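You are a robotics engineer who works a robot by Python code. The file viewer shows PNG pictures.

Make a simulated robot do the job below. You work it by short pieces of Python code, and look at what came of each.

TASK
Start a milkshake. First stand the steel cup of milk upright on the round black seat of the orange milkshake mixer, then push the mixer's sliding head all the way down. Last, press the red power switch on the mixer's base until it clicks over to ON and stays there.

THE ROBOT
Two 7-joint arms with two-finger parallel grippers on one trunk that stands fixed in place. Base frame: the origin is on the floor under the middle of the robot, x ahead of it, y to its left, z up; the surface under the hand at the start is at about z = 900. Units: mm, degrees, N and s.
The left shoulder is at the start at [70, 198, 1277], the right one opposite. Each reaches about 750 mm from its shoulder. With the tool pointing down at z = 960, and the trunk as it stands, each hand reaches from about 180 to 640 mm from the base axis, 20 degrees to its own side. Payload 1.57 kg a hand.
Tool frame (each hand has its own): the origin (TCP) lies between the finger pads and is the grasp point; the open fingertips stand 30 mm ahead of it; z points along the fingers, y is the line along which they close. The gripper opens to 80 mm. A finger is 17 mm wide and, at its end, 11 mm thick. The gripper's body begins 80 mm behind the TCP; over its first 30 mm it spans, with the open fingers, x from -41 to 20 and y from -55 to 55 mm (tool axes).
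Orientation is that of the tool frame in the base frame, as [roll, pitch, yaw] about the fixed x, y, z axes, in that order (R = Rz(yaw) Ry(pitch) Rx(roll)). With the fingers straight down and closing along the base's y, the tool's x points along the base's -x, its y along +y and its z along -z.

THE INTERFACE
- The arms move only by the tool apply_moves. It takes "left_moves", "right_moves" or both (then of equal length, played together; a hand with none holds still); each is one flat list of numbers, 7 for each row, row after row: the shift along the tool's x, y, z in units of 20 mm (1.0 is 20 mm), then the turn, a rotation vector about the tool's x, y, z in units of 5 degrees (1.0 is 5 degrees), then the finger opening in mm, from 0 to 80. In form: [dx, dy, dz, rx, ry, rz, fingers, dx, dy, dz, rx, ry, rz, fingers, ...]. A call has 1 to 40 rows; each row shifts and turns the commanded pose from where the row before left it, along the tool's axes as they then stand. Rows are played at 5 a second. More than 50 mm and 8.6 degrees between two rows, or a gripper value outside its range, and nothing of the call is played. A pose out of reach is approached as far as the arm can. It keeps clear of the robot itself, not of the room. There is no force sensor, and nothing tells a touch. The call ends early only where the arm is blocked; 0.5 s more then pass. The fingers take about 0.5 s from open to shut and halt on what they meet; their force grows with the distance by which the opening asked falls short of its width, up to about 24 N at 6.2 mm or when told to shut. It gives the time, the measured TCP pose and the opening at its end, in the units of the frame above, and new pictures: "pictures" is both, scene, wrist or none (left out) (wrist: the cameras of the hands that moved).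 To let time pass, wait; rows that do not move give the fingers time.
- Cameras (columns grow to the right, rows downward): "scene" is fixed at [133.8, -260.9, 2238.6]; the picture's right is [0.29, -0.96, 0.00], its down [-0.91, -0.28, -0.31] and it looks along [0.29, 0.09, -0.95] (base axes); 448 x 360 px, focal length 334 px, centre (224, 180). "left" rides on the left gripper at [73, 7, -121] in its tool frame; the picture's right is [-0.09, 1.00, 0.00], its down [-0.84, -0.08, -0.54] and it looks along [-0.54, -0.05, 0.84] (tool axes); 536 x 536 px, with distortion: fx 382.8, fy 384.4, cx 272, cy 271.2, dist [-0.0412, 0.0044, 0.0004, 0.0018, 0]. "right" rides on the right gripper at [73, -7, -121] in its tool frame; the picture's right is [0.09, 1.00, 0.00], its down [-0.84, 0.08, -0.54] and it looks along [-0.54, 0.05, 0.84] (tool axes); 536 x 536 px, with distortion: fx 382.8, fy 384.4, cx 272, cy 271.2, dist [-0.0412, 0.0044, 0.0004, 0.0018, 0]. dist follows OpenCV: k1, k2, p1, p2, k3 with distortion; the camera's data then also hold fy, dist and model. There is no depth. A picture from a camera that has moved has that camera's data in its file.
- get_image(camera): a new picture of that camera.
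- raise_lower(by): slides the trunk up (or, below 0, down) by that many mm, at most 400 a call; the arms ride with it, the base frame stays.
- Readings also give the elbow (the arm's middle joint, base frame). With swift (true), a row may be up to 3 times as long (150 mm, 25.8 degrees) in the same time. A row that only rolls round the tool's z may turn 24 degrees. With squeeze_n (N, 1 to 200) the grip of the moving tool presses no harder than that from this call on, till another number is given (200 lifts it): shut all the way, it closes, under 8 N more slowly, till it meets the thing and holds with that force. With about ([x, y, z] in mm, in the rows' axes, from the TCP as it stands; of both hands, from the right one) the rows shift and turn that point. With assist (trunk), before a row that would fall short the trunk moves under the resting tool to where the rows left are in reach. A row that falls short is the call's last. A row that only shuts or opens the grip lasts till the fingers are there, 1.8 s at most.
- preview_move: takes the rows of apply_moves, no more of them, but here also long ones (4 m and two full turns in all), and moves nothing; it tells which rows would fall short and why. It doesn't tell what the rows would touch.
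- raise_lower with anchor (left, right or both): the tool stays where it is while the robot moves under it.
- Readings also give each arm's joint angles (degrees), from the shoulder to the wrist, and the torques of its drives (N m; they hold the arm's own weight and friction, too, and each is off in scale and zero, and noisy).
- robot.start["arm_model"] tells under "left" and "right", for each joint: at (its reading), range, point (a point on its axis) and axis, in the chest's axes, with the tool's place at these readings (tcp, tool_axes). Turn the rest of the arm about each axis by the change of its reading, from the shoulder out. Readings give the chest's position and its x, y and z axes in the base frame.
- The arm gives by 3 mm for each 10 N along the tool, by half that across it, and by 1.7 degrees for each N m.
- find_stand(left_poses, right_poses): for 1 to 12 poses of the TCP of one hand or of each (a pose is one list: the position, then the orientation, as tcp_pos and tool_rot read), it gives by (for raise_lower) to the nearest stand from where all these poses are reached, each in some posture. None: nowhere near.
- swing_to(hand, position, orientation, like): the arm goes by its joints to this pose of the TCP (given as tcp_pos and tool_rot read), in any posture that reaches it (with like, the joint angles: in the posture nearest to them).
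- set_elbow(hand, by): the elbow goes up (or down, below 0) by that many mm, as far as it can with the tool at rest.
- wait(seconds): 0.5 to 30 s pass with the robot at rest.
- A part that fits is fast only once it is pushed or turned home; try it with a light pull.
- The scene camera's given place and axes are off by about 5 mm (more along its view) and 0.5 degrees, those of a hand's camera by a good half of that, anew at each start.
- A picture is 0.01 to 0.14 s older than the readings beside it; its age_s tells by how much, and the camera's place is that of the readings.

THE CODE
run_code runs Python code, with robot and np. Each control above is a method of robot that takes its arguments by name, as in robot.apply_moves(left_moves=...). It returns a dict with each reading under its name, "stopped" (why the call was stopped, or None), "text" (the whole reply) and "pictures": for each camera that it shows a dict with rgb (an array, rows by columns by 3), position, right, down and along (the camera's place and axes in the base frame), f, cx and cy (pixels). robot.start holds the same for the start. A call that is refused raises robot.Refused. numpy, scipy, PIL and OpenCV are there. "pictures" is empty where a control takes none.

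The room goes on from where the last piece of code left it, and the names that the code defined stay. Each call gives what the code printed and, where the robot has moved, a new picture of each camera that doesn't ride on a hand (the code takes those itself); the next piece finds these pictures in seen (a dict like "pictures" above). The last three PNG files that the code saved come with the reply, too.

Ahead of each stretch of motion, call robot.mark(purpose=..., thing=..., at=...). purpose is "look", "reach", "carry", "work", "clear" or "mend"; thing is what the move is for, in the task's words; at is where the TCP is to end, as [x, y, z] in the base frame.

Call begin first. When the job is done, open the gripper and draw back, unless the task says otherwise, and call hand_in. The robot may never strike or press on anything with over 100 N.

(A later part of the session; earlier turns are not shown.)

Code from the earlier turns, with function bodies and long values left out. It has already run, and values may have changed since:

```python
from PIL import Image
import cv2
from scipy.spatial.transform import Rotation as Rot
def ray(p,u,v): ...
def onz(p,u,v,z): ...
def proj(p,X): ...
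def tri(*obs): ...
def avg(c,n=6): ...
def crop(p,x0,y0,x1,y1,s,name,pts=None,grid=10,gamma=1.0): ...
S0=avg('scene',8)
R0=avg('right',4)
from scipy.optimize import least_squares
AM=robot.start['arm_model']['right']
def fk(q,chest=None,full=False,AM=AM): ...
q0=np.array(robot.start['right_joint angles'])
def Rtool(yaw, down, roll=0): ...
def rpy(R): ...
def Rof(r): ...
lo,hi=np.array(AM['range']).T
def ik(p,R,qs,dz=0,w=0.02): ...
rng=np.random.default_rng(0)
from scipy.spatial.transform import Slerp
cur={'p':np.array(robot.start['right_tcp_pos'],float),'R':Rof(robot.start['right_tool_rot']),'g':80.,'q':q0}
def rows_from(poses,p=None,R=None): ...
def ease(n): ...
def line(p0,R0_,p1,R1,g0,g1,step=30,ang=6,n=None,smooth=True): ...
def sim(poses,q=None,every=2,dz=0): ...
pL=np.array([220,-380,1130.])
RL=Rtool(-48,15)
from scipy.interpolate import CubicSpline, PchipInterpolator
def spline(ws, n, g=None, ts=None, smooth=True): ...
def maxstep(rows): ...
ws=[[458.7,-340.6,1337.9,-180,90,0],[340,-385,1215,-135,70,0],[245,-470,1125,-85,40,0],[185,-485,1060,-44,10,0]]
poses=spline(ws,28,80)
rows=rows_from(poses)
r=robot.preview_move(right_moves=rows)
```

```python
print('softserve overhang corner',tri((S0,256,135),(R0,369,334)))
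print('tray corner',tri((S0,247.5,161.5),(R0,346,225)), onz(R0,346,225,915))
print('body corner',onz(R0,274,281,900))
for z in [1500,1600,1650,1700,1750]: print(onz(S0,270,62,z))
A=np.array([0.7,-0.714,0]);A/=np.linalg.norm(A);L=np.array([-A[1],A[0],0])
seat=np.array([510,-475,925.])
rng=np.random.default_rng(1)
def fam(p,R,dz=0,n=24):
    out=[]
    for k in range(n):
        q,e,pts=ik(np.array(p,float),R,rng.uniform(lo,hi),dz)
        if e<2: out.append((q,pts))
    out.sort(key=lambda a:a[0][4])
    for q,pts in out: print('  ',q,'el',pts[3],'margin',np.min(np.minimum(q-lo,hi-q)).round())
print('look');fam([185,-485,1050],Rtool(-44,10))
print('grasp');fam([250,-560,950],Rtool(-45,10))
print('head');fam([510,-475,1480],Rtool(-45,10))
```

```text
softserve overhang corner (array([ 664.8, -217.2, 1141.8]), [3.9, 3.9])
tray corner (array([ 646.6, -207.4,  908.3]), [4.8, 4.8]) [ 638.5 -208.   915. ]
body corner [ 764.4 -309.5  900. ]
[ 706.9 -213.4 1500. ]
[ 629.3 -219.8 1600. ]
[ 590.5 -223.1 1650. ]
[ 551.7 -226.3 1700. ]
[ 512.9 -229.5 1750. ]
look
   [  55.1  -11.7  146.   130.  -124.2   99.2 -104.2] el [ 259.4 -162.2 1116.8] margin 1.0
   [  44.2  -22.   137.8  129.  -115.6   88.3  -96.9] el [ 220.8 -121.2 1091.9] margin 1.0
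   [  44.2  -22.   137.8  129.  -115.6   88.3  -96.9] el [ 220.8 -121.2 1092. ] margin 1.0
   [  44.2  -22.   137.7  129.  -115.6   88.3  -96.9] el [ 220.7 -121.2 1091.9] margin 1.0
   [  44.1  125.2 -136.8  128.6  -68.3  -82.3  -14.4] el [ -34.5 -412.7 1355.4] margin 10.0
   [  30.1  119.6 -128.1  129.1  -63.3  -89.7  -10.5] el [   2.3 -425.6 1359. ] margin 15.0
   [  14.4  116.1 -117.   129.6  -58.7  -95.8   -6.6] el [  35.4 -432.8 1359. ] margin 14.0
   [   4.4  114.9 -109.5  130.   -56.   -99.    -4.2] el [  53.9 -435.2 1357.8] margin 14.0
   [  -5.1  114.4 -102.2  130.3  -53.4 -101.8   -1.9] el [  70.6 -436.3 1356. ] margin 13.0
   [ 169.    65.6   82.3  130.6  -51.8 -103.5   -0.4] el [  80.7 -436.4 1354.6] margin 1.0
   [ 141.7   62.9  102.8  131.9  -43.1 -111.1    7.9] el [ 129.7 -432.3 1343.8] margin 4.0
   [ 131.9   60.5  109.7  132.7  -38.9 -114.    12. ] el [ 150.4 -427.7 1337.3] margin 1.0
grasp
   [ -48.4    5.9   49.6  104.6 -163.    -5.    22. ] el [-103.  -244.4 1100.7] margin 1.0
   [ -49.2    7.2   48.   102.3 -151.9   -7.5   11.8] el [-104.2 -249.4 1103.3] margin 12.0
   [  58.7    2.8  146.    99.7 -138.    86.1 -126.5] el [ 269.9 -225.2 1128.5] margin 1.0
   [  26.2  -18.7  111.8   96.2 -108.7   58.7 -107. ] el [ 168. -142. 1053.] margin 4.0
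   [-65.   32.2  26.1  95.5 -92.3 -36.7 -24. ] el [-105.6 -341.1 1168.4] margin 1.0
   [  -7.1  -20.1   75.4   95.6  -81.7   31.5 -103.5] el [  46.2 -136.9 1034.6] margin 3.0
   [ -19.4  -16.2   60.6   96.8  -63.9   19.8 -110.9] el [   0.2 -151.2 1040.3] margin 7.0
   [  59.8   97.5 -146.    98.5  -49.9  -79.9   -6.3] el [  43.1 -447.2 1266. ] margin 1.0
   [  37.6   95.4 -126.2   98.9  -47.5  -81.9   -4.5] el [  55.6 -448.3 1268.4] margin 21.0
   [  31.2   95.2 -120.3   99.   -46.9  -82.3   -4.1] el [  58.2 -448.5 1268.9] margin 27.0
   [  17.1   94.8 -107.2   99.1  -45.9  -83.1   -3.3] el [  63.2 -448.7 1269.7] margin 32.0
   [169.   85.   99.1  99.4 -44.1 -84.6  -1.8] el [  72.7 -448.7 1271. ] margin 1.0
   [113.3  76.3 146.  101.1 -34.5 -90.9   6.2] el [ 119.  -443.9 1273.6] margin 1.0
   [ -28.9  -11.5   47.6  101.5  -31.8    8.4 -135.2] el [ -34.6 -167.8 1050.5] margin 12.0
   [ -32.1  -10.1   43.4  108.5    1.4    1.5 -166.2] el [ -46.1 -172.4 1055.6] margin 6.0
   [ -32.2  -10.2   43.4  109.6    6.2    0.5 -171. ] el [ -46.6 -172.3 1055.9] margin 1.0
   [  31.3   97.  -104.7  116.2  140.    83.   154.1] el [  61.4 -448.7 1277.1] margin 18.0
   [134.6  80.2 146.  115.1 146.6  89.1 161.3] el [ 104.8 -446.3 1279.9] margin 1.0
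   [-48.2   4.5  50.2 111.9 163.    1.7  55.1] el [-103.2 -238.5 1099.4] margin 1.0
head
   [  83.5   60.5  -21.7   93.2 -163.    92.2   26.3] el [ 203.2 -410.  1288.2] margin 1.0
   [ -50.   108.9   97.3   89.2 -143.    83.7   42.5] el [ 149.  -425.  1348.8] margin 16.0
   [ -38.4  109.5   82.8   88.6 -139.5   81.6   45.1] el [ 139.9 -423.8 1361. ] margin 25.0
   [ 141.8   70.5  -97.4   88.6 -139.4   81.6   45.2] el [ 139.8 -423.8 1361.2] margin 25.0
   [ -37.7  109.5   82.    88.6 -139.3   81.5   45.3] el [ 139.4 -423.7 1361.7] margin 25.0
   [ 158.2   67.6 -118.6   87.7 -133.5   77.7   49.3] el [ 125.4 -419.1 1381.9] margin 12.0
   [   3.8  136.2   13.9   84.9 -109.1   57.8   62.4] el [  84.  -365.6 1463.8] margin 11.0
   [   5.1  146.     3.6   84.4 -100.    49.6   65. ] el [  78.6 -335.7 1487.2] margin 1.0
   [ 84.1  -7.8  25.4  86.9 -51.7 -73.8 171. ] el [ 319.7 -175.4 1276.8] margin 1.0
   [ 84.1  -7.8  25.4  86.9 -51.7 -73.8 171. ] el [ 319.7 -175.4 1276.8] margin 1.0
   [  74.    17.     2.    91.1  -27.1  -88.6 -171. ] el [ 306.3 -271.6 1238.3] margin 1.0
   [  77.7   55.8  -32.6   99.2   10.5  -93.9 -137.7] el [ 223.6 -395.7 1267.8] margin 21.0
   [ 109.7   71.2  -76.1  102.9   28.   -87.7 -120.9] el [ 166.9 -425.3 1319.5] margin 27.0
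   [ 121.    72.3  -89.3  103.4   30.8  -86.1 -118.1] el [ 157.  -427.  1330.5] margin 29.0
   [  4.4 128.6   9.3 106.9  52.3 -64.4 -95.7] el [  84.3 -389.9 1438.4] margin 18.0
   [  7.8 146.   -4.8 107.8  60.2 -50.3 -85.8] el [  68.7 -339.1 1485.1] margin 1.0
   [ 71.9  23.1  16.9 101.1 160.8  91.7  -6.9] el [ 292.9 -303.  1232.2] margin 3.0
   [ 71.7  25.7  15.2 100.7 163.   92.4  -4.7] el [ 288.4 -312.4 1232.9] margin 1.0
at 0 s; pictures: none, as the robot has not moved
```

```python
def loc(X): 
    X=np.atleast_2d(X)-[seat[0],seat[1],0]; return np.c_[X@A,X@L,X[:,2]]
def box(P_,lo_,hi_):
    c=(np.array(lo_)+hi_)/2;h=(np.array(hi_)-lo_)/2;d=np.abs(P_-c)-h
    return np.linalg.norm(np.maximum(d,0),axis=1)+np.minimum(d.max(1),0)
def cyl(P_,c,r,z0,z1):
    d=np.c_[np.linalg.norm(P_[:,:2]-c,axis=1)-r,np.abs(P_[:,2]-(z0+z1)/2)-(z1-z0)/2]
    return np.linalg.norm(np.maximum(d,0),axis=1)+np.minimum(d.max(1),0)
print(loc([[664.8,-217.2,1141.8],[590,-223,1650],[764,-309,900],[638,-208,915],[357.5,-358.1,900],[250,-560,900]]))
def sdf(X):
    l=loc(X)
    return np.c_[box(l,[-195,-1500,0],[600,1500,900]),box(l,[-125,230,1100],[600,700,1700]),box(l,[-60,-170,900],[200,85,1020]),
      cyl(X,seat[:2],60,1120,1470),box(l,[60,-50,900],[200,50,1480]),cyl(X,np.array([255,-565.]),50,900,1060),box(X,[-150,-140,0],[130,140,1450])]
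names=['counter','soft','base','head','column','cup','trunk']
def spheres(p,R,pts):
    S=[(p+R@np.array(o),r) for o,r in [((0,45,22),12),((0,-45,22),12),((0,45,-30),14),((0,-45,-30),14),((-10,35,-100),35),((-10,-35,-100),35),((73,-7,-125),30),((0,0,-160),45),((0,0,-210),55)]]
    S+=[(pts[3]*(1-t)+pts[4]*t,50) for t in (0,1)]+[(pts[4]*(1-t)+pts[5]*t,50) for t in (.33,.66)]
    return np.array([s[0] for s in S]),np.array([s[1] for s in S])
def clear(q):
    p,R,pts=fk(q,full=True);X,r=spheres(p,R,pts);return (sdf(X)-r[:,None])
def desc(R):
    z=R[:,2];return np.degrees(np.arctan2(z[1],z[0])),np.degrees(-np.arcsin(z[2]))
pL=np.array([185,-485,1040.]);RL=Rtool(-44,10)
for qs in [[-20,112,-85,128,-50,-100,0],[10,110,-105,128,-50,-100,0]]:
    q1,e,_=ik(pL,RL,np.array(qs,float));print(q1,e)
    for t in np.linspace(0,1,11):
        q=q0+(q1-q0)*t;p,R=fk(q);print(round(t,1),p,np.array(desc(R)),clear(q).min(0))
```

```text
[[ -75.7  291.  1141.8]
 [-123.9  233.5 1650. ]
 [  59.3  297.6  900. ]
 [-101.   278.3  915. ]
 [-190.2  -27.1  900. ]
 [-121.3 -245.2  900. ]]
[ -21.   112.1  -89.2  129.1  -48.7 -106.2    1.3] 0.000849277402725647
code8:23: RuntimeWarning: invalid value encountered in arcsin
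  z=R[:,2];return np.degrees(np.arctan2(z[1],z[0])),np.degrees(-np.arcsin(z[2]))
0.0 [ 455.3 -338.6 1335.7] [7.4 nan] [401.7 109.9 284.9  15.9 128.8 323.9 163.8]
0.1 [ 434.3 -444.3 1298.4] [-112.9   68.4] [350.  136.1 233.1 -32.   85.4 258.6 175.7]
0.2 [ 398.  -531.3 1282.1] [-117.5   46.6] [324.6 157.1 204.6 -31.2  60.5 190.3 187.3]
0.3 [ 361.9 -594.1 1278.1] [-119.    25.6] [318.7 182.6 200.2 -41.9  63.9 164.4 198.3]
0.4 [ 335.1 -633.4 1274.6] [-116.7    6.4] [315.3 213.3 195.3 -29.1  80.6 165.6 208.7]
0.5 [ 319.  -652.2 1260.7] [-109.4   -9.3] [271.8 249.4 155.3   8.4 101.2 119.7 218.2]
0.6 [ 307.8 -653.1 1229.9] [-96.8 -18.9] [206.7 289.6 107.2  64.9 128.4  74.8 226.8]
0.7 [ 293.  -636.9 1183. ] [-80.7 -20.5] [154.5 336.9 100.9 111.3 168.5  27.3 234.4]
0.8 [ 267.8 -603.1 1127.8] [-65.6 -14.3] [136.1 392.1  91.3 155.3 193.9  -2.4 227.9]
0.9 [ 230.4 -551.6 1076. ] [-53.7  -3. ] [131.  414.7  76.9 172.9 224.9   5.8 187.7]
1.0 [ 185. -485. 1040.] [-44.  10.] [124.2 422.8 130.8 221.8 284.9  29.7 146.3]
[   4.3  112.2 -109.2  128.1  -55.1  -99.8   -4.5] 0.0007878733216184773
0.0 [ 455.3 -338.6 1335.7] [7.4 nan] [401.7 109.9 284.9  15.9 128.8 323.9 163.8]
0.1 [ 430.7 -454.2 1309.4] [-108.7   68. ] [360.4 147.  242.5 -29.3  84.3 265.2 175.1]
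0.2 [ 387.5 -548.9 1303.1] [-115.    46.2] [344.9 178.  224.9 -30.9  66.  202.5 186.7]
0.3 [ 343.2 -616.4 1306.9] [-118.3   25.2] [346.6 211.7 232.6 -33.9  77.3 190.4 198.4]
0.4 [ 309.5 -658.3 1308. ] [-117.5    6.1] [347.9 248.  227.9 -10.9  81.2 192.8 209.7]
0.5 [ 289.3 -678.8 1295.1] [-111.5   -9.5] [305.6 286.1 187.9  30.2 110.2 150.2 220.1]
0.6 [ 277.9 -680.6 1261.8] [-99.6 -19.1] [238.1 324.1 132.6  84.3 157.2  86.4 228.9]
0.7 [ 266.8 -663.4 1209. ] [-83.8 -20.6] [180.2 364.  119.4 140.4 189.1  34.  236.2]
0.8 [ 248.7 -625.  1145.2] [-68.4 -14.2] [150.6 408.9 106.2 172.4 219.1  16.8 241.8]
0.9 [ 220.6 -564.4 1084. ] [-55.5  -2.8] [138.2 425.9  88.9 184.6 234.2   9.1 196.6]
1.0 [ 185. -485. 1040.] [-44.  10.] [124.2 422.8 130.8 221.8 284.9  29.7 146.3]
at 0 s; pictures: none, as the robot has not moved
```

```python
from scipy.interpolate import BSpline
def optpath(qa,qb,marg,nc=5,N=26,init=None,wt=np.array([1,1,1,1,.6,.6,.5]),lim=7):
    k=3;n=nc+2;kn=np.r_[[0]*k,np.linspace(0,1,n-k+1),[1]*k]
    ts=np.linspace(0,1,N);B=BSpline.design_matrix(ts,kn,k).toarray()
    c0=np.array([qa+(qb-qa)*t for t in np.linspace(0,1,n)])[1:-1] if init is None else init
    ca=clear(qa);cb=clear(qb)
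    def Q(x): return B@np.vstack([qa,x.reshape(nc,7),qb])
    def f(x):
        q=Q(x);r=[(np.diff(q,axis=0)*wt).ravel()*0.5,(np.diff(q,2,axis=0)*wt).ravel()*2]
        ps=[];Rs=[]
        for t,qi in zip(ts,q):
            p,R,pts=fk(qi,full=True);X,rr=spheres(p,R,pts);c=sdf(X)-rr[:,None]
            m=np.minimum(marg,np.minimum(ca+t*250,cb+(1-t)*250))
            r.append(np.maximum(m-c,0).ravel()*0.6);ps.append(p);Rs.append(R)
        ps=np.array(ps);r.append(np.diff(ps,axis=0).ravel()*0.25);r.append(np.diff(ps,2,axis=0).ravel()*1.0)
        rr_=Rot.from_matrix(np.array(Rs));r.append(np.degrees((rr_[:-1].inv()*rr_[1:]).as_rotvec()).ravel()*1.2)
        r.append(3*np.maximum(q-(hi-lim),0).ravel());r.append(3*np.maximum((lo+lim)-q,0).ravel())
        return np.concatenate(r)
    s=least_squares(f,c0.ravel(),max_nfev=25,diff_step=1e-4)
    C=np.vstack([qa,s.x.reshape(nc,7),qb])
    return BSpline(kn,C,k),s.cost
def desc(R):
    z=R[:,2];return np.degrees(np.arctan2(z[1],z[0])),np.degrees(-np.arcsin(np.clip(z[2],-1,1)))
import time
t0=time.time()
q1,e,_=ik(pL,RL,np.array([0,112,-105,128,-54,-100,-4.]))
sp,c=optpath(q0,q1,np.array([60,60,60,60,60,70,50]))
print(c,time.time()-t0)
for t in np.linspace(0,1,15):
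    q=sp(t);p,R=fk(q);print(round(t,2),q,p,np.array(desc(R)),clear(q).min(0))
```

```text
1899.590982577067 13.751240968704224
0.0 [ -26.2  138.4   43.8   73.2  129.9 -106.4   18.5] [ 455.3 -338.6 1335.7] [ 7.4 90. ] [401.7 109.9 284.9  15.9 128.8 323.9 163.8]
0.07 [ -17.5  136.3   35.9   88.9  125.9 -107.8   19.4] [ 414.9 -352.1 1319.6] [-114.6   78.2] [377.9 122.4 280.3  35.8 153.9 293.2 169.2]
0.14 [  -9.8  134.5   28.   103.5  119.  -108.1   18.1] [ 382.8 -373.  1303. ] [-108.6   66.3] [354.8 134.7 268.1  52.1 171.1 267.3 167.7]
0.21 [  -3.3  132.6   19.4  116.   109.2 -107.8   15.2] [ 359.6 -400.8 1287.4] [-103.8   54.9] [334.6 151.9 247.6  61.3 167.5 232.7 163.1]
0.29 [   1.5  130.1    9.6  125.4   96.3 -107.7   11.2] [ 344.9 -433.6 1272.5] [-100.3   44.3] [317.6 168.4 225.   62.4 160.3 191.2 168.9]
0.36 [   4.6  127.2   -1.7  131.6   80.8 -107.9    6.8] [ 336.4 -467.7 1257.6] [-97.7  34.3] [303.  182.8 202.3  59.1 152.9 157.  179. ]
0.43 [   6.4  124.4  -14.2  135.1   63.3 -108.1    2.7] [ 330.6 -498.7 1243.1] [-95.2  24.4] [290.9 198.1 182.8  57.4 148.6 133.6 188.1]
0.5 [   7.3  122.6  -27.8  136.9   44.7 -108.1   -0.3] [ 324.3 -524.2 1230.3] [-91.9  14.2] [282.3 218.2 171.3  61.5 148.8 122.3 196. ]
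0.57 [   7.8  122.1  -42.1  137.5   25.7 -107.7   -1.7] [ 315.  -542.2 1219.7] [-87.1   3.9] [261.9 247.3 170.6  74.8 153.5 118.  199. ]
0.64 [   7.7  122.6  -56.6  137.5    6.9 -107.3   -1.8] [ 301.4 -550.3 1208. ] [-80.3  -4.8] [237.7 287.3 163.1  98.5 162.3  91.1 190.2]
0.71 [   7.1  123.4  -70.6  137.4  -11.  -107.3   -1.5] [ 282.1 -547.2 1191.5] [-71.4 -10.1] [216.3 336.6 162.5 126.3 177.3  70.2 173.2]
0.79 [   5.7  123.8  -83.7  137.5  -27.3 -108.    -1.3] [ 256.7 -532.6 1169.5] [-61.9 -10.9] [201.  365.2 159.7 140.8 201.4  68.1 157.8]
0.86 [   3.7  122.9  -94.8  137.2  -41.  -108.5   -1.5] [ 228.7 -511.9 1142.2] [-53.7  -7.3] [193.2 394.9 144.1 162.6 232.5  67.  149.1]
0.93 [   1.6  119.4 -102.5  134.7  -50.4 -106.8   -2.2] [ 203.7 -494.4 1103. ] [-47.8  -0.2] [183.7 409.5 134.  186.9 262.3  35.2 143.9]
1.0 [  -0.2  111.9 -105.7  128.3  -54.  -101.    -3.6] [ 185. -485. 1040.] [-44.  10.] [124.2 422.8 130.8 221.8 284.9  29.7 146.3]
at 0 s; pictures: none, as the robot has not moved
```

```python
def path_poses(sp,pa,Ra,pb,Rb,n,g=80):
    tt=np.linspace(0,1,200);F=[fk(sp(t)) for t in tt]
    ps=np.array([f[0] for f in F]);Rs=Rot.from_matrix(np.array([f[1] for f in F]))
    ds=np.hypot(np.linalg.norm(np.diff(ps,axis=0),axis=1)/35,np.degrees((Rs[:-1].inv()*Rs[1:]).magnitude())/7)
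    s=np.r_[0,np.cumsum(ds)]/ds.sum()
    e0=pa-ps[0];e1=pb-ps[-1];out=[]
    for u in ease(n):
        t=np.interp(u,s,tt);p,R=fk(sp(t));out.append((p+e0*(1-u)+e1*u,Rot.from_matrix(R).as_matrix(),g))
    out[-1]=(pb,Rb,g)
    return out
poses=path_poses(sp,cur['p'],cur['R'],pL,RL,30)
rows=rows_from(poses);print(maxstep(rows))
r=robot.preview_move(right_moves=rows); print(r['text'])
```

```text
(np.float64(22.827880384967933), np.float64(7.97595866749314))
every row is in reach
at 0 s; pictures: scene
```

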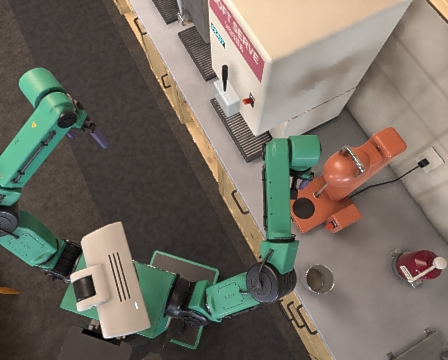

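```python
def go(poses,pics='wrist',**kw):
    rows=rows_from(poses)
    r=robot.apply_moves(right_moves=rows,pictures=pics,**kw)
    cur['p'],cur['R'],cur['g']=np.array(poses[-1][0],float),poses[-1][1],poses[-1][2]
    upd(r);return r
def upd(r):
    cur['q']=np.array(r['right_joint angles']);cur['mp']=np.array(r['right_tcp_pos']);cur['mR']=Rof(r['right_tool_rot']);cur['r']=r
    print('stopped',r['stopped'],'t',r['time'],'tcp',cur['mp'],'rot',r['right_tool_rot'],'err',cur['mp']-cur['p'],np.degrees(Rot.from_matrix(cur['R'].T@cur['mR']).as_rotvec()),'g',r['right_gripper_width'])
    print(' q',cur['q'],'tau',r['right_joint torques'],'elbow',r['right_elbow'],'chest',r['chest position'])
robot.mark(purpose='reach',thing='steel cup of milk',at=[float(v) for v in pL])
r=go(poses)
R1=avg('right',4);S1=avg('scene',6)
Image.fromarray(R1['rgb']).resize((1072,1072),Image.LANCZOS).save('a.png')
print({k:v for k,v in R1.items() if k!='rgb'})
```

```text
stopped None t 7.0 tcp [ 184.5 -485.1 1039.3] rot [-178.0, -79.9, -45.8] err [-0.5 -0.1 -0.7] [ 0.2 -0.1  0.3] g 80.1
 q [ -16.8  110.5  -93.   128.3  -50.3 -106.     0.2] tau [0.3, 7.5, -0.26, 0.14, -0.32, -0.98, -0.28] elbow [87.2, -439.8, 1337.7] chest [1.9, -0.2, 1280.3]
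{'position': array([ 111.2, -406.7, 1132. ]), 'right': array([-0.7, -0.7,  0.1]), 'down': array([-0.5,  0.4, -0.7]), 'along': array([ 0.5, -0.5, -0.7]), 'f': 382.8, 'cx': 272.0, 'cy': 271.2, 'fy': 384.4, 'dist': array([-0.,  0.,  0.,  0.,  0.]), 'model': 'radial', 'age_s': 0.017}
at 7 s; pictures: scene, a.png
```

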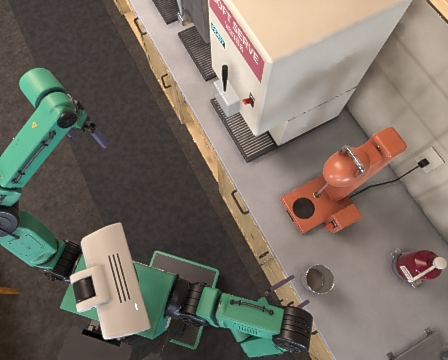

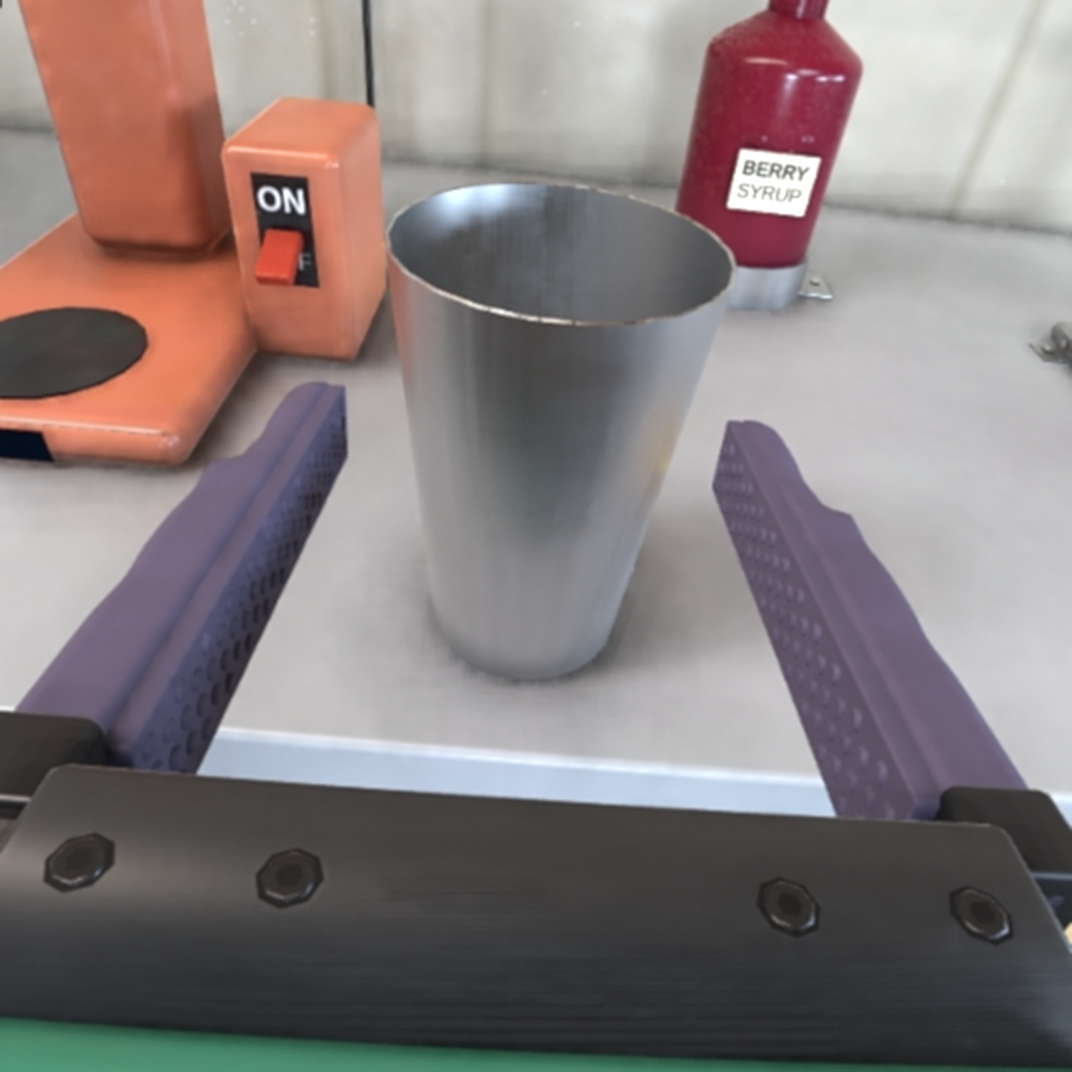

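```python
crop(R1,180,80,390,350,4,'a.png',grid=20)
crop(R1,0,35,210,245,5,'b.png',grid=20)
crop(S1,270,120,410,245,8,'c.png')
```

```text
at 7 s; pictures: a.png, b.png, c.png
```

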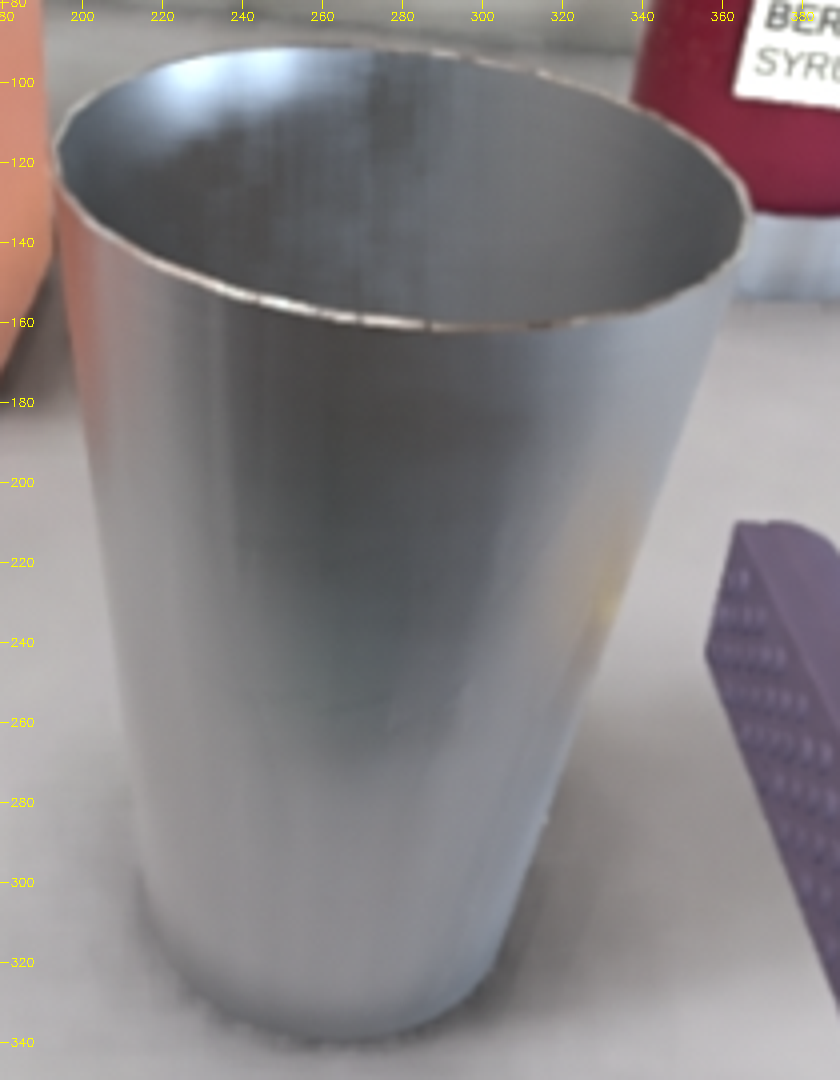

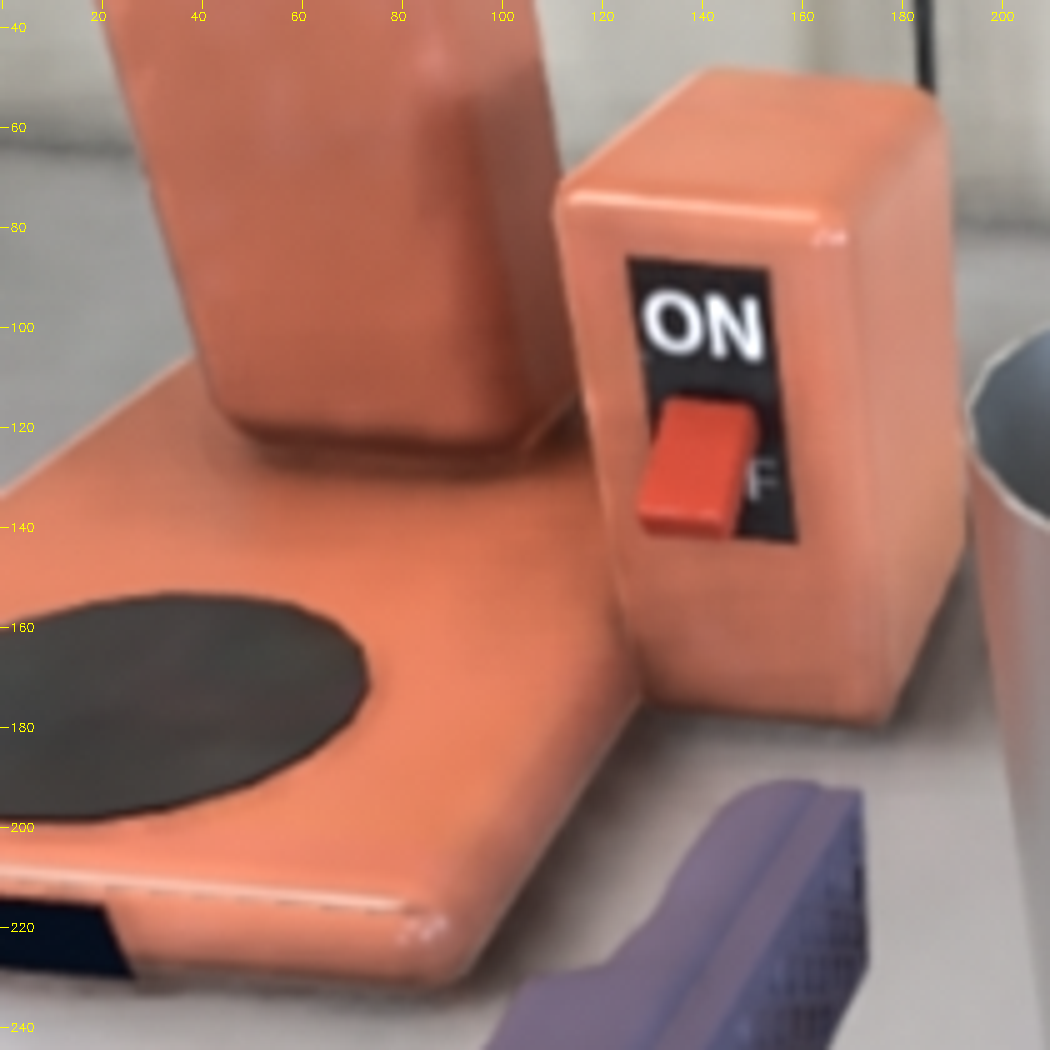

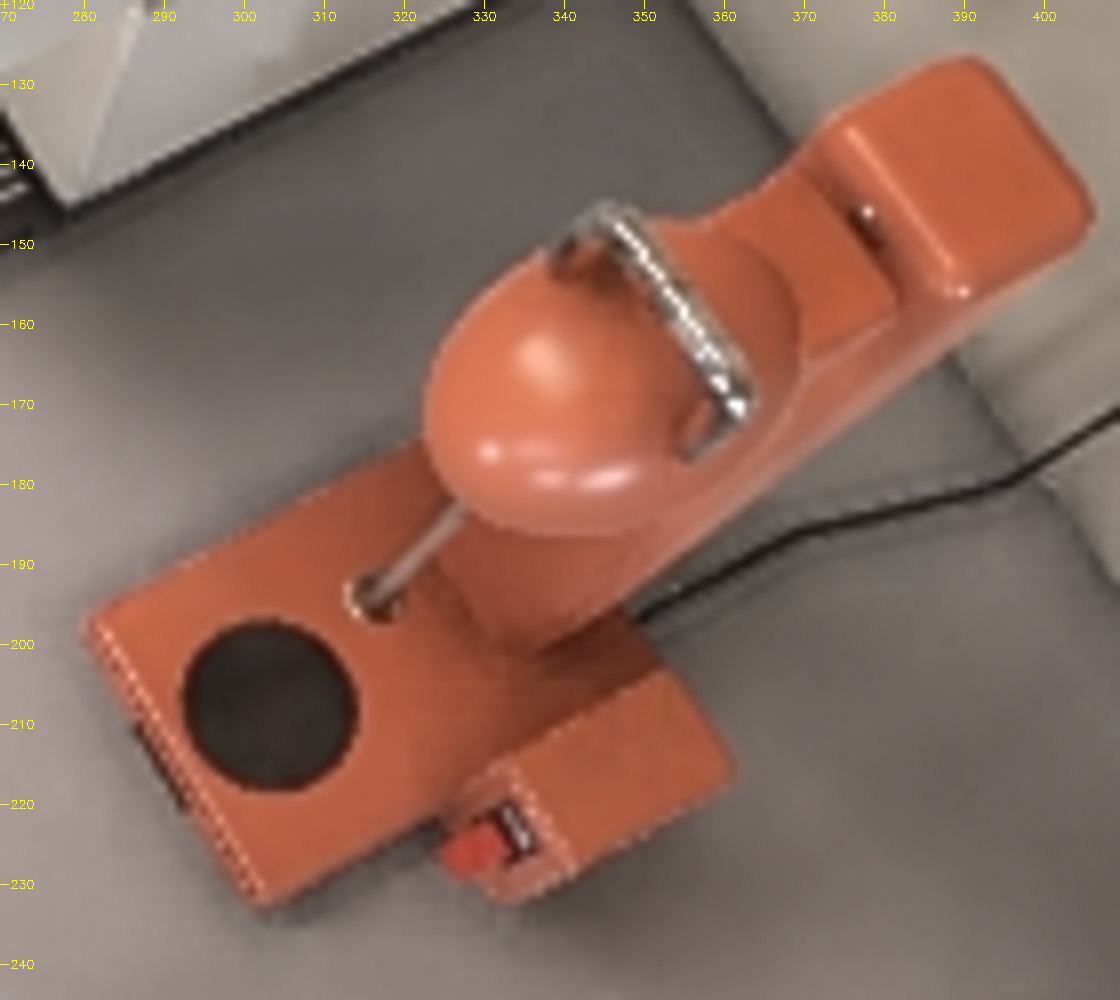

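```python
def cp(x,y,x0,y0,s): return (x0+x/s-.5,y0+y/s-.5)
c0=lambda x,y: cp(x,y,0,20,4); c1=lambda x,y: cp(x,y,0,35,5); ca=lambda x,y: cp(x,y,180,80,4)
pairs={'label TL':(c0(253,334),c1(626,256)),'label TR':(c0(170,254),c1(769,268)),'label BL':(c0(333,301),c1(652,535)),
 'lever tip R':(c0(310,185),c1(728,520)),'lever tip L':(c0(354,231),c1(640,513)),'lever root L':(c0(283,298),c1(664,398)),'lever root R':(c0(238,252),c1(752,403)),
 'box FR':(c0(103,233),c1(842,222)),'box FL':(c0(262,385),c1(568,198)),'base FR':(c0(615,106),c1(428,915)),'plate R':(c0(764,234),c1(108,906))}
for k,(a,b) in pairs.items():
    X,e=tri((R0,*a),(R1,*b));print(k,X,e,loc(X))
# seat outline
def darkcontour(p,seed,box_):
    a=p['rgb'].astype(float);m=((a[...,0]-a[...,2])<55)&(a.sum(2)<420)
    x0,y0,x1,y1=box_;mm=np.zeros(m.shape,np.uint8);mm[y0:y1,x0:x1]=m[y0:y1,x0:x1]
    n,l=cv2.connectedComponents(mm);mm=(l==l[seed[1],seed[0]]).astype(np.uint8)
    c=max(cv2.findContours(mm,cv2.RETR_EXTERNAL,cv2.CHAIN_APPROX_NONE)[0],key=len)[:,0].astype(float)
    c=c[c[:,0]>1];d=c-np.array(seed);return c+0.5*d/np.linalg.norm(d,axis=1)[:,None]
k0=darkcontour(R0,(170,125),(125,80,215,170));k1=darkcontour(R1,(20,176),(0,145,85,205))
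def f(x,sets=((R0,k0),(R1,k1))):
    return np.concatenate([[np.linalg.norm(onz(p,u,v,x[2])[:2]-x[:2])-x[3] for u,v in k[::3]] for p,k in sets])
s=least_squares(f,[510,-475,925,44]);print('seat',s.x,np.std(s.fun));seatfit=s.x
for z in (920,925,930):
  for st in ((R0,k0),(R1,k1)):
    s=least_squares(lambda y:f([y[0],y[1],z,y[2]],(st,)),[510,-475,44]);print(z,s.x)
print('box bottom',onz(R1,*c1(880,725),900),loc(onz(R1,*c1(880,725),900)),'base bottom',loc(onz(R1,*c1(440,985),900)))
rim=[ca(*a) for a in [(53,160),(70,115),(130,75),(200,54),(300,45),(400,49),(500,62),(600,90),(690,135),(740,180),(751,220),(735,260),(690,295),(620,319),(540,328),(440,328),(340,320),(240,298),(160,269),(100,234),(65,198)]]
bot=[ca(*a) for a in [(148,915),(175,970),(230,1015),(290,1035),(350,1040),(410,1030),(460,1005),(490,970)]]
side=[ca(*a) for a in [(62,270),(80,420),(100,560),(118,700),(726,300),(680,430),(630,580),(580,720),(540,830),(510,920)]]
def conefit(p,rim,bot,side,z0):
    def f(x):
        cx,cy,h,r0,r1=x
        r=[np.linalg.norm(onz(p,u,v,z0+h)[:2]-[cx,cy])-r1 for u,v in rim]
        r+=[0.6*(np.linalg.norm(onz(p,u,v,z0)[:2]-[cx,cy])-r0) for u,v in bot]
        for u,v in side:
            o,d=ray(p,u,v);t=np.linspace(100,450,700);X=o+t[:,None]*d
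            r.append(np.min(np.linalg.norm(X[:,:2]-[cx,cy],axis=1)-(r0+(r1-r0)*(X[:,2]-z0)/h)))
        return r
    s=least_squares(f,[255,-560,140,33,46]);return s.x,np.std(s.fun)
for z0 in (895,900,905): print(z0,conefit(R1,rim,bot,side,z0))
```

```text
label TL [ 476.  -571.9 1007.4] [1.8, 1.8] [[  45.4  -92.1 1007.4]]
label TR [ 456.9 -591.2 1007.4] [1.8, 1.8] [[  45.8 -119.2 1007.4]]
label BL [ 475.4 -569.9  953.8] [3.7, 3.7] [[ 43.5 -91.1 953.8]]
lever tip R [ 441.3 -567.8  969. ] [1.0, 1.0] [[  18.2 -114.1  969. ]]
lever tip L [ 452.6 -556.1  969.3] [1.6, 1.6] [[ 17.7 -97.7 969.3]]
lever root L [ 470.5 -573.3  982.3] [2.3, 2.3] [[ 42.5 -97.  982.3]]
lever root R [ 458.9 -585.1  982.3] [1.5, 1.5] [[  42.9 -113.6  982.3]]
box FR [ 451.8 -604.4 1015. ] [1.6, 1.6] [[  51.7 -132.2 1015. ]]
box FL [ 487.7 -567.7 1015.4] [2.0, 2.0] [[  50.6  -80.8 1015.4]]
base FR [ 417.1 -489.2  924.7] [1.8, 1.8] [[-54.9 -76.3 924.7]]
plate R [ 449.  -444.9  926.6] [0.6, 0.6] [[-64.2 -22.5 926.6]]
seat [ 509.3 -471.5  931.1   43.4] 1.3943049559118497
920 [ 511.8 -475.4   44.3]
920 [ 532.  -471.3   46.9]
925 [ 510.7 -474.2   43.9]
925 [ 522.1 -469.8   45.7]
930 [ 509.5 -473.    43.5]
930 [ 512.2 -468.3   44.6]
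box bottom [ 464.6 -608.9  900. ] [[  63.8 -126.1  900. ]] base bottom [[-45.6 -67.1 900. ]]
895 (array([ 261.3, -562.6,  153.4,   37.3,   49.6]), np.float64(0.30776451411045236))
900 (array([ 258.1, -559.3,  150.1,   36.5,   48.5]), np.float64(0.30129404732932863))
905 (array([ 254.9, -556. ,  146.9,   35.7,   47.5]), np.float64(0.2948003048459427))
at 7 s; pictures: none, as the robot has not moved
```

```python
Rt1=cur['mR'].copy();pt1=cur['mp'].copy()
Rt0=Rof(robot.start['right_tool_rot']);pt0=np.array(robot.start['right_tcp_pos'])
np.set_printoptions(precision=3)
Mc=Rt1.T@np.c_[R1['right'],R1['down'],R1['along']];tc=Rt1.T@(R1['position']-pt1);print(Mc,tc)
print(Rt0.T@np.c_[R0['right'],R0['down'],R0['along']],Rt0.T@(R0['position']-pt0))
np.set_printoptions(precision=1)
T=dict(R1);T['position']=tc;T['right'],T['down'],T['along']=Mc.T
pts=[[x,y,z] for y in(-40,40) for x in (8.5,-8.5) for z in (30,20,10,0,-10,-20,-30,-40,-50)]
uv=proj(T,pts)
crop(R1,40,180,200,400,5,'a.png',pts=uv,grid=20,gamma=0.7)
crop(R1,340,195,500,415,5,'b.png',pts=uv,grid=20,gamma=0.7)
print(uv[[0,9,18,27]])
```

```text
[[ 0.093 -0.837 -0.539]
 [ 0.996  0.078  0.051]
 [-0.001 -0.541  0.841]] [  72.445   -6.361 -121.754]
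[[ 0.091 -0.836 -0.541]
 [ 0.996  0.077  0.049]
 [ 0.    -0.543  0.84 ]] [  73.111   -7.1   -120.673]
[[178.1 196.9]
 [179.4 233. ]
 [365.1 213.1]
 [356.8 247.6]]
at 7 s; pictures: a.png, b.png
```

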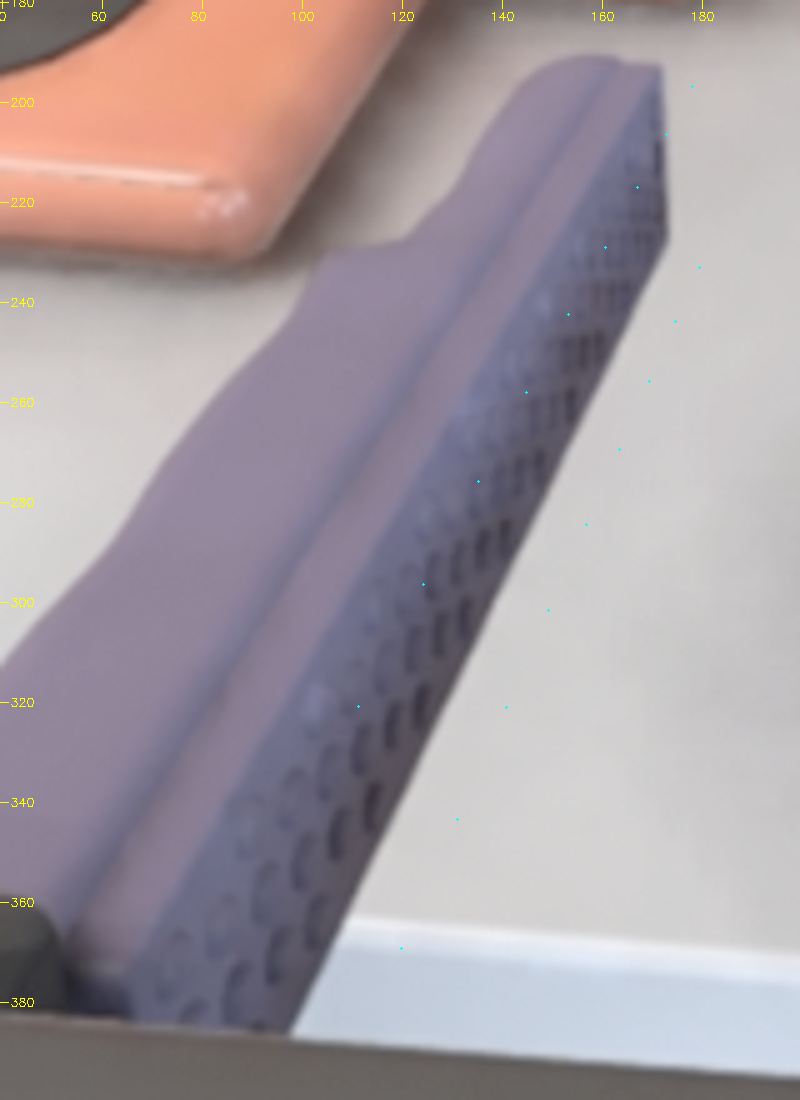

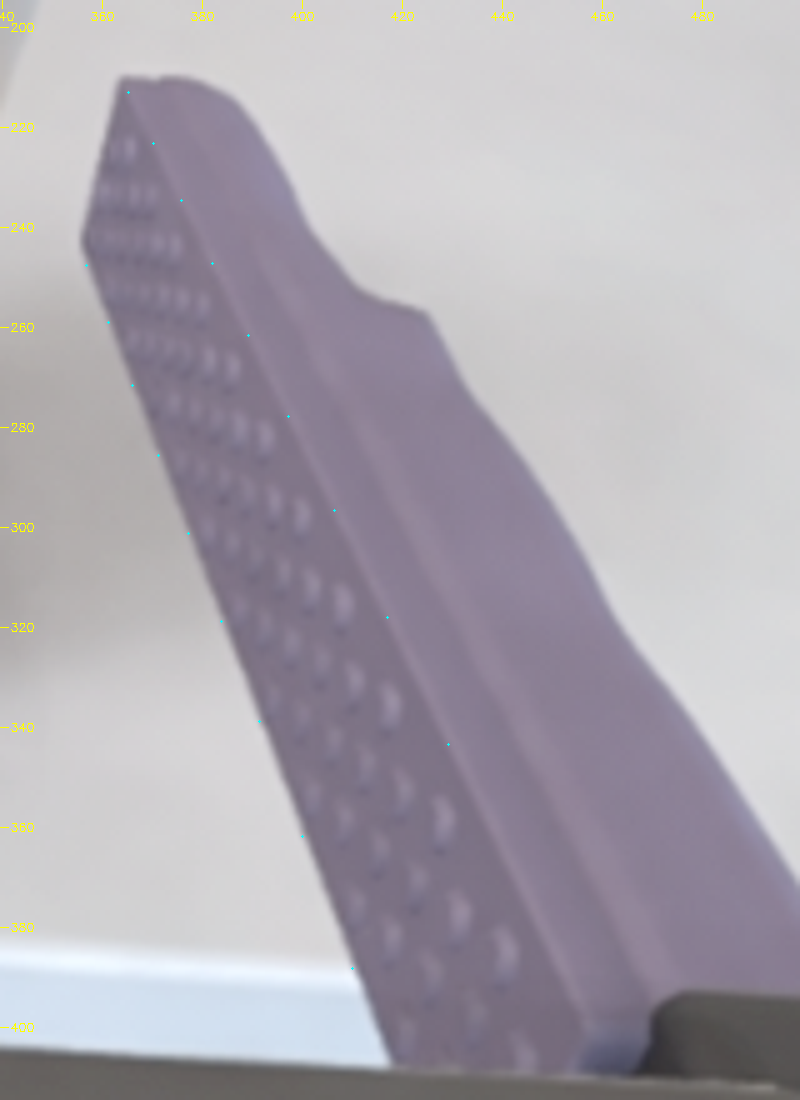

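```python
Mc=Rt0.T@np.c_[R0['right'],R0['down'],R0['along']]*.5+Mc*.5; Mc=Rot.from_matrix(Mc).as_matrix(); tc=np.array([73,-7,-121.])
T=dict(R1);T['position']=tc;T['right'],T['down'],T['along']=Mc.T
def adj(p,x):
    M=np.c_[p['right'],p['down'],p['along']];q=dict(p)
    q['position']=p['position']+M@x[:3];M2=M@Rot.from_rotvec(np.radians(x[3:6])).as_matrix();q['right'],q['down'],q['along']=M2.T;return q
def rays(p,uv):
    uv=np.array(uv,float).reshape(-1,2)
    if 'dist' in p:
        K=np.array([[p['f'],0,p['cx']],[0,p['fy'],p['cy']],[0,0,1]]);xy=cv2.undistortPoints(uv[:,None],K,np.array(p['dist'],float))[:,0]
    else: xy=(uv-[p['cx'],p['cy']])/p['f']
    d=np.array(p['along'])+xy[:,:1]*p['right']+xy[:,1:]*p['down'];return d/np.linalg.norm(d,axis=1)[:,None]
def onzs(p,uv,z):
    d=rays(p,uv);return p['position']+d*((z-p['position'][2])/d[:,2])[:,None]
def circ(p,uv,c,z,r):
    X=onzs(p,uv,z);d=X[:,:2]-c;n=np.linalg.norm(d,axis=1);Y=np.c_[c+d/n[:,None]*r,X[:,2]]
    t=np.c_[-d[:,1],d[:,0],0*n]/n[:,None];a=proj(p,Y);b=proj(p,Y+t*0.1)-a;b/=np.linalg.norm(b,axis=1)[:,None]
    e=np.array(uv)-a;return e[:,0]*b[:,1]-e[:,1]*b[:,0]
def lineres(p,uv,X0,X1):
    n=np.cross(X0-p['position'],X1-p['position']);n/=np.linalg.norm(n);return rays(p,uv)@n*p['f']
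def sideres(p,uv,c,z0,h,r0,r1):
    out=[]
    for d in rays(p,uv):
        t=np.linspace(60,450,1600);X=p['position']+t[:,None]*d;e=np.linalg.norm(X[:,:2]-c,axis=1)-(r0+(r1-r0)*(X[:,2]-z0)/h);i=np.argmin(e);out.append(e[i]/t[i]*p['f'])
    return np.array(out)
fa=lambda x,y:cp(x,y,40,180,5);fb=lambda x,y:cp(x,y,340,195,5);cs=lambda x,y:cp(x,y,270,120,8);cb_=lambda x,y:cp(x,y,285,245,14)
ks=darkcontour(S1,(303,208),(290,194,317,221))
srim=[cb_(*a) for a in [(460,272),(565,298),(652,370),(680,552),(665,590),(637,622),(580,667),(469,679),(400,652),(347,605),(293,440),(299,412),(313,377)]]
PT={'label TL':{'R0':c0(253,334),'R1':c1(626,256)},'label TR':{'R0':c0(170,254),'R1':c1(769,268)},
 'tipR':{'R0':c0(310,185),'R1':c1(728,522)},'tipL':{'R0':c0(354,231),'R1':c1(640,515)},'rootL':{'R0':c0(283,298),'R1':c1(664,398)},'rootR':{'R0':c0(238,252),'R1':c1(752,403)},
 'boxFR':{'R0':c0(103,233),'R1':c1(842,222),'S':cs(573,868)},'boxFL':{'R0':c0(262,385),'R1':c1(568,198),'S':cs(505,763)},'baseFR':{'R0':c0(615,106),'R1':c1(428,912),'S':cs(262,897)},'plateR':{'R0':c0(764,234),'R1':c1(108,906),'S':cs(183,808)}}
VIEWS={'R0':R0,'R1':R1}
CUPOBS=[('R1',rim,bot,side)]
SEATOBS=[('R0',k0[::8]),('R1',k1[::8]),('S',ks[::5])]
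EDGE=[('R1',[fa(350,914),fa(800,955),fb(0,945),fb(340,968)])]
def BA(verbose=True,z0prior=(900,4)):
    vn=list(VIEWS);pn=list(PT)
    def unpack(x):
        i=0;o={}
        for k,n in [('hc',6),('sc',6),('vw',6*len(vn)),('pt',3*len(pn)),('cup',5),('z0',1),('seat',4),('fing',3)]:
            o[k]=x[i:i+n];i+=n
        o['cams']={k:adj(adj(VIEWS[k],o['hc']),o['vw'][6*j:6*j+6]) for j,k in enumerate(vn)};o['cams']['S']=adj(S1,o['sc'])
        return o
    def f(x):
        o=unpack(x);C=o['cams'];z0=o['z0'][0]
        r=[o['hc']/[2,2,2,.3,.3,.3],o['sc']/[4,4,8,.5,.5,.5],o['vw']/np.tile([.4,.4,.4,.1,.1,.1],len(vn)),[(z0-z0prior[0])/z0prior[1]]]
        for j,k in enumerate(pn):
            for v,uv in PT[k].items(): r.append((proj(C[v],o['pt'][3*j:3*j+3])[0]-uv)/(1.5 if k.startswith('b') and v!='S' else .7))
        c=o['cup'][:2];h,r0,r1=o['cup'][2:]
        for v,rm,bt,sd in CUPOBS:
            if len(rm): r.append(circ(C[v],rm,c,z0+h,r1)/.8)
            if len(bt): r.append(circ(C[v],bt,c,z0,r0)/1.5)
            if len(sd): r.append(sideres(C[v],sd,c,z0,h,r0,r1)/.8)
        r.append(circ(C['S'],srim,c,z0+h,r1-.6)/.5)
        for v,k in SEATOBS: r.append(circ(C[v],k,o['seat'][:2],o['seat'][2],o['seat'][3])/(.8 if v!='S' else .5))
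        Tc=adj(T,o['hc']);g,w,zt=o['fing']
        r.append((proj(Tc,[[w,-g,zt],[-w,-g,zt],[w,g,zt],[-w,g,zt]])-[fa(661,66),fa(669,240),fb(121,77),fb(81,241)]).ravel()/.8)
        for sx,sy,uv in [(1,-1,fa(130,975)),(-1,-1,fa(291,1035)),(1,1,fb(583,1020)),(-1,1,fb(392,1065))]:
            r.append(lineres(Tc,[uv],np.array([sx*w,sy*g,zt]),np.array([sx*w,sy*g,-50]))/1.5)
        r.append([(g-40)/1,(w-8.5)/.5,(zt-30)/.7])
        return np.concatenate(r)
    p0=np.concatenate([tri(*[((S1 if v=='S' else VIEWS[v]),*uv) for v,uv in PT[k].items()])[0] for k in pn])
    x0=np.r_[np.zeros(12+6*len(vn)),p0,258,-559,150,36.5,48.5,900,509,-472,931,43.5,40,8.5,30]
    s=least_squares(f,x0,x_scale='jac',diff_step=None,loss='soft_l1',f_scale=2)
    o=unpack(s.x);sd=np.sqrt(np.diag(np.linalg.inv(s.jac.T@s.jac)));so=unpack(sd)
    np.set_printoptions(precision=2)
    for k in ['hc','sc','cup','z0','seat','fing']: print(k,o[k],'+-',so[k])
    print('rms',np.std(s.fun))
    o['P']={k:o['pt'][3*j:3*j+3] for j,k in enumerate(pn)}
    if verbose:
        for k in pn: print(k,o['P'][k])
    np.set_printoptions(precision=1)
    return o
B=BA()
```

```text
hc [ 1.97  1.91  0.21 -0.23  0.15 -0.15] +- [0.33 0.56 1.52 0.14 0.11 0.12]
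sc [-0.45  0.01  4.   -0.09 -0.2   0.04] +- [3.72 3.76 5.04 0.18 0.16 0.31]
cup [ 254.36 -559.35  149.27   36.79   48.06] +- [1.39 1.38 1.6  0.57 0.38]
z0 [898.94] +- [2.24]
seat [ 515.75 -471.86  922.38   44.12] +- [1.82 0.92 1.86 0.24]
fing [40.99  8.15 30.  ] +- [0.42 0.18 0.68]
rms 0.47943673527855013
label TL [ 481.56 -575.06 1000.21]
label TR [ 462.1  -594.75 1000.28]
tipR [ 446.49 -571.22  960.44]
tipL [ 457.98 -559.08  960.77]
rootL [ 475.98 -576.45  974.47]
rootR [ 464.27 -588.7   974.44]
boxFR [ 456.73 -608.31 1008.08]
boxFL [ 493.88 -570.55 1008.3 ]
baseFR [ 421.79 -490.77  916.13]
plateR [ 454.31 -445.64  917.48]
at 7 s; pictures: none, as the robot has not moved
```

```python
cup=B['cup'][:2].copy();yawg=-45;Rg=Rtool(yawg,10);dg=np.array([np.cos(np.radians(yawg)),np.sin(np.radians(yawg)),0])
pP=np.r_[cup,931]-72*dg
poses=line(cur['p'],cur['R'],pP,Rg,80,80,n=6)
pG=np.r_[cup,919]
print(robot.preview_move(right_moves=rows_from(poses+line(pP,Rg,pG,Rg,80,80,n=5)))['text'])
robot.mark(purpose='reach',thing='steel cup of milk',at=[float(v) for v in pG])
r=go(poses)
R2=avg('right',4)
crop(R2,0,0,536,536,2,'a.png',grid=40)
```

```text
every row is in reach
stopped None t 8.6 tcp [ 202.2 -508.7  930.2] rot [179.2, -80.2, -43.9] err [-1.3 -0.3 -0.8] [ 0.3  0.2 -0.2] g 80.1
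 q [-13.4  87.  -86.5 101.5 -46.5 -97.4  -3.7] tau [0.68, 9.11, 0.25, 0.25, -0.16, -0.86, -0.2] elbow [63.1, -446.6, 1237.8] chest [2.0, -0.5, 1280.3]
at 9 s; pictures: scene, a.png
```

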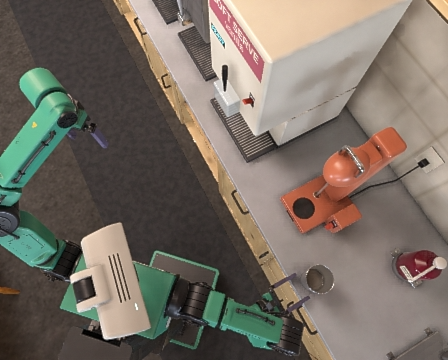

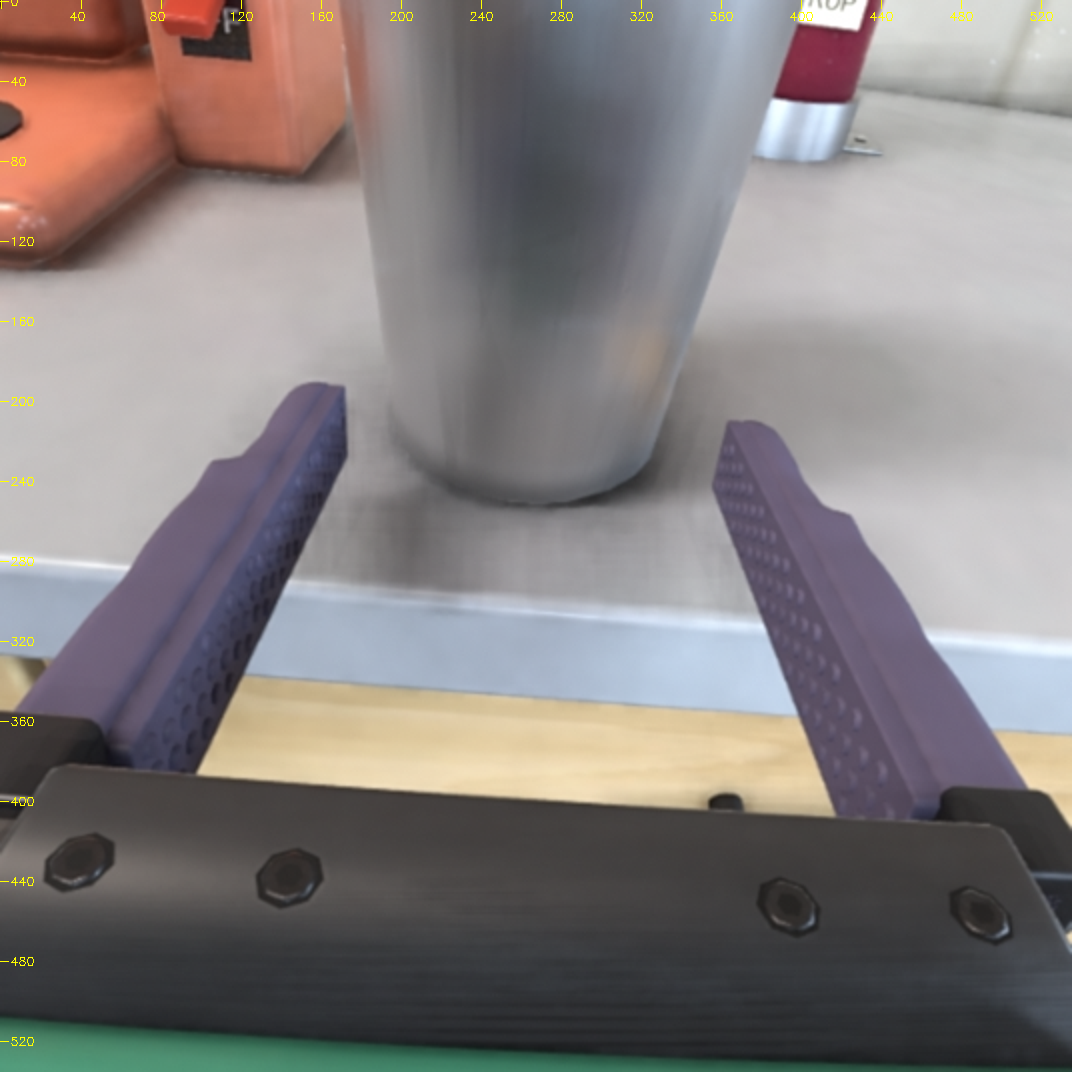

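```python
def conepts(c,z0,h,r0,r1,hs):
    a=np.radians(np.arange(0,360,6));return np.vstack([np.c_[c[0]+(r0+(r1-r0)*k/h)*np.cos(a),c[1]+(r0+(r1-r0)*k/h)*np.sin(a),0*a+z0+k] for k in hs])
C2=adj(R2,B['hc'])
uv=proj(C2,conepts(B['cup'][:2],B['z0'][0],*B['cup'][2:],[0,30,60,90]))
crop(R2,160,0,410,270,4,'a.png',pts=uv,grid=20)
crop(R2,0,0,190,150,6,'b.png',pts=proj(C2,list(B['P'].values())),grid=20)
g=R2['rgb'][140:270,175:355].astype(float);g=np.clip((g-70)*2.4,0,255).astype(np.uint8)
q=dict(R2);q['rgb']=R2['rgb'].copy();q['rgb'][140:270,175:355]=g
crop(q,175,140,355,270,6,'c.png',grid=20)
```

```text
at 9 s; pictures: a.png, b.png, c.png
```

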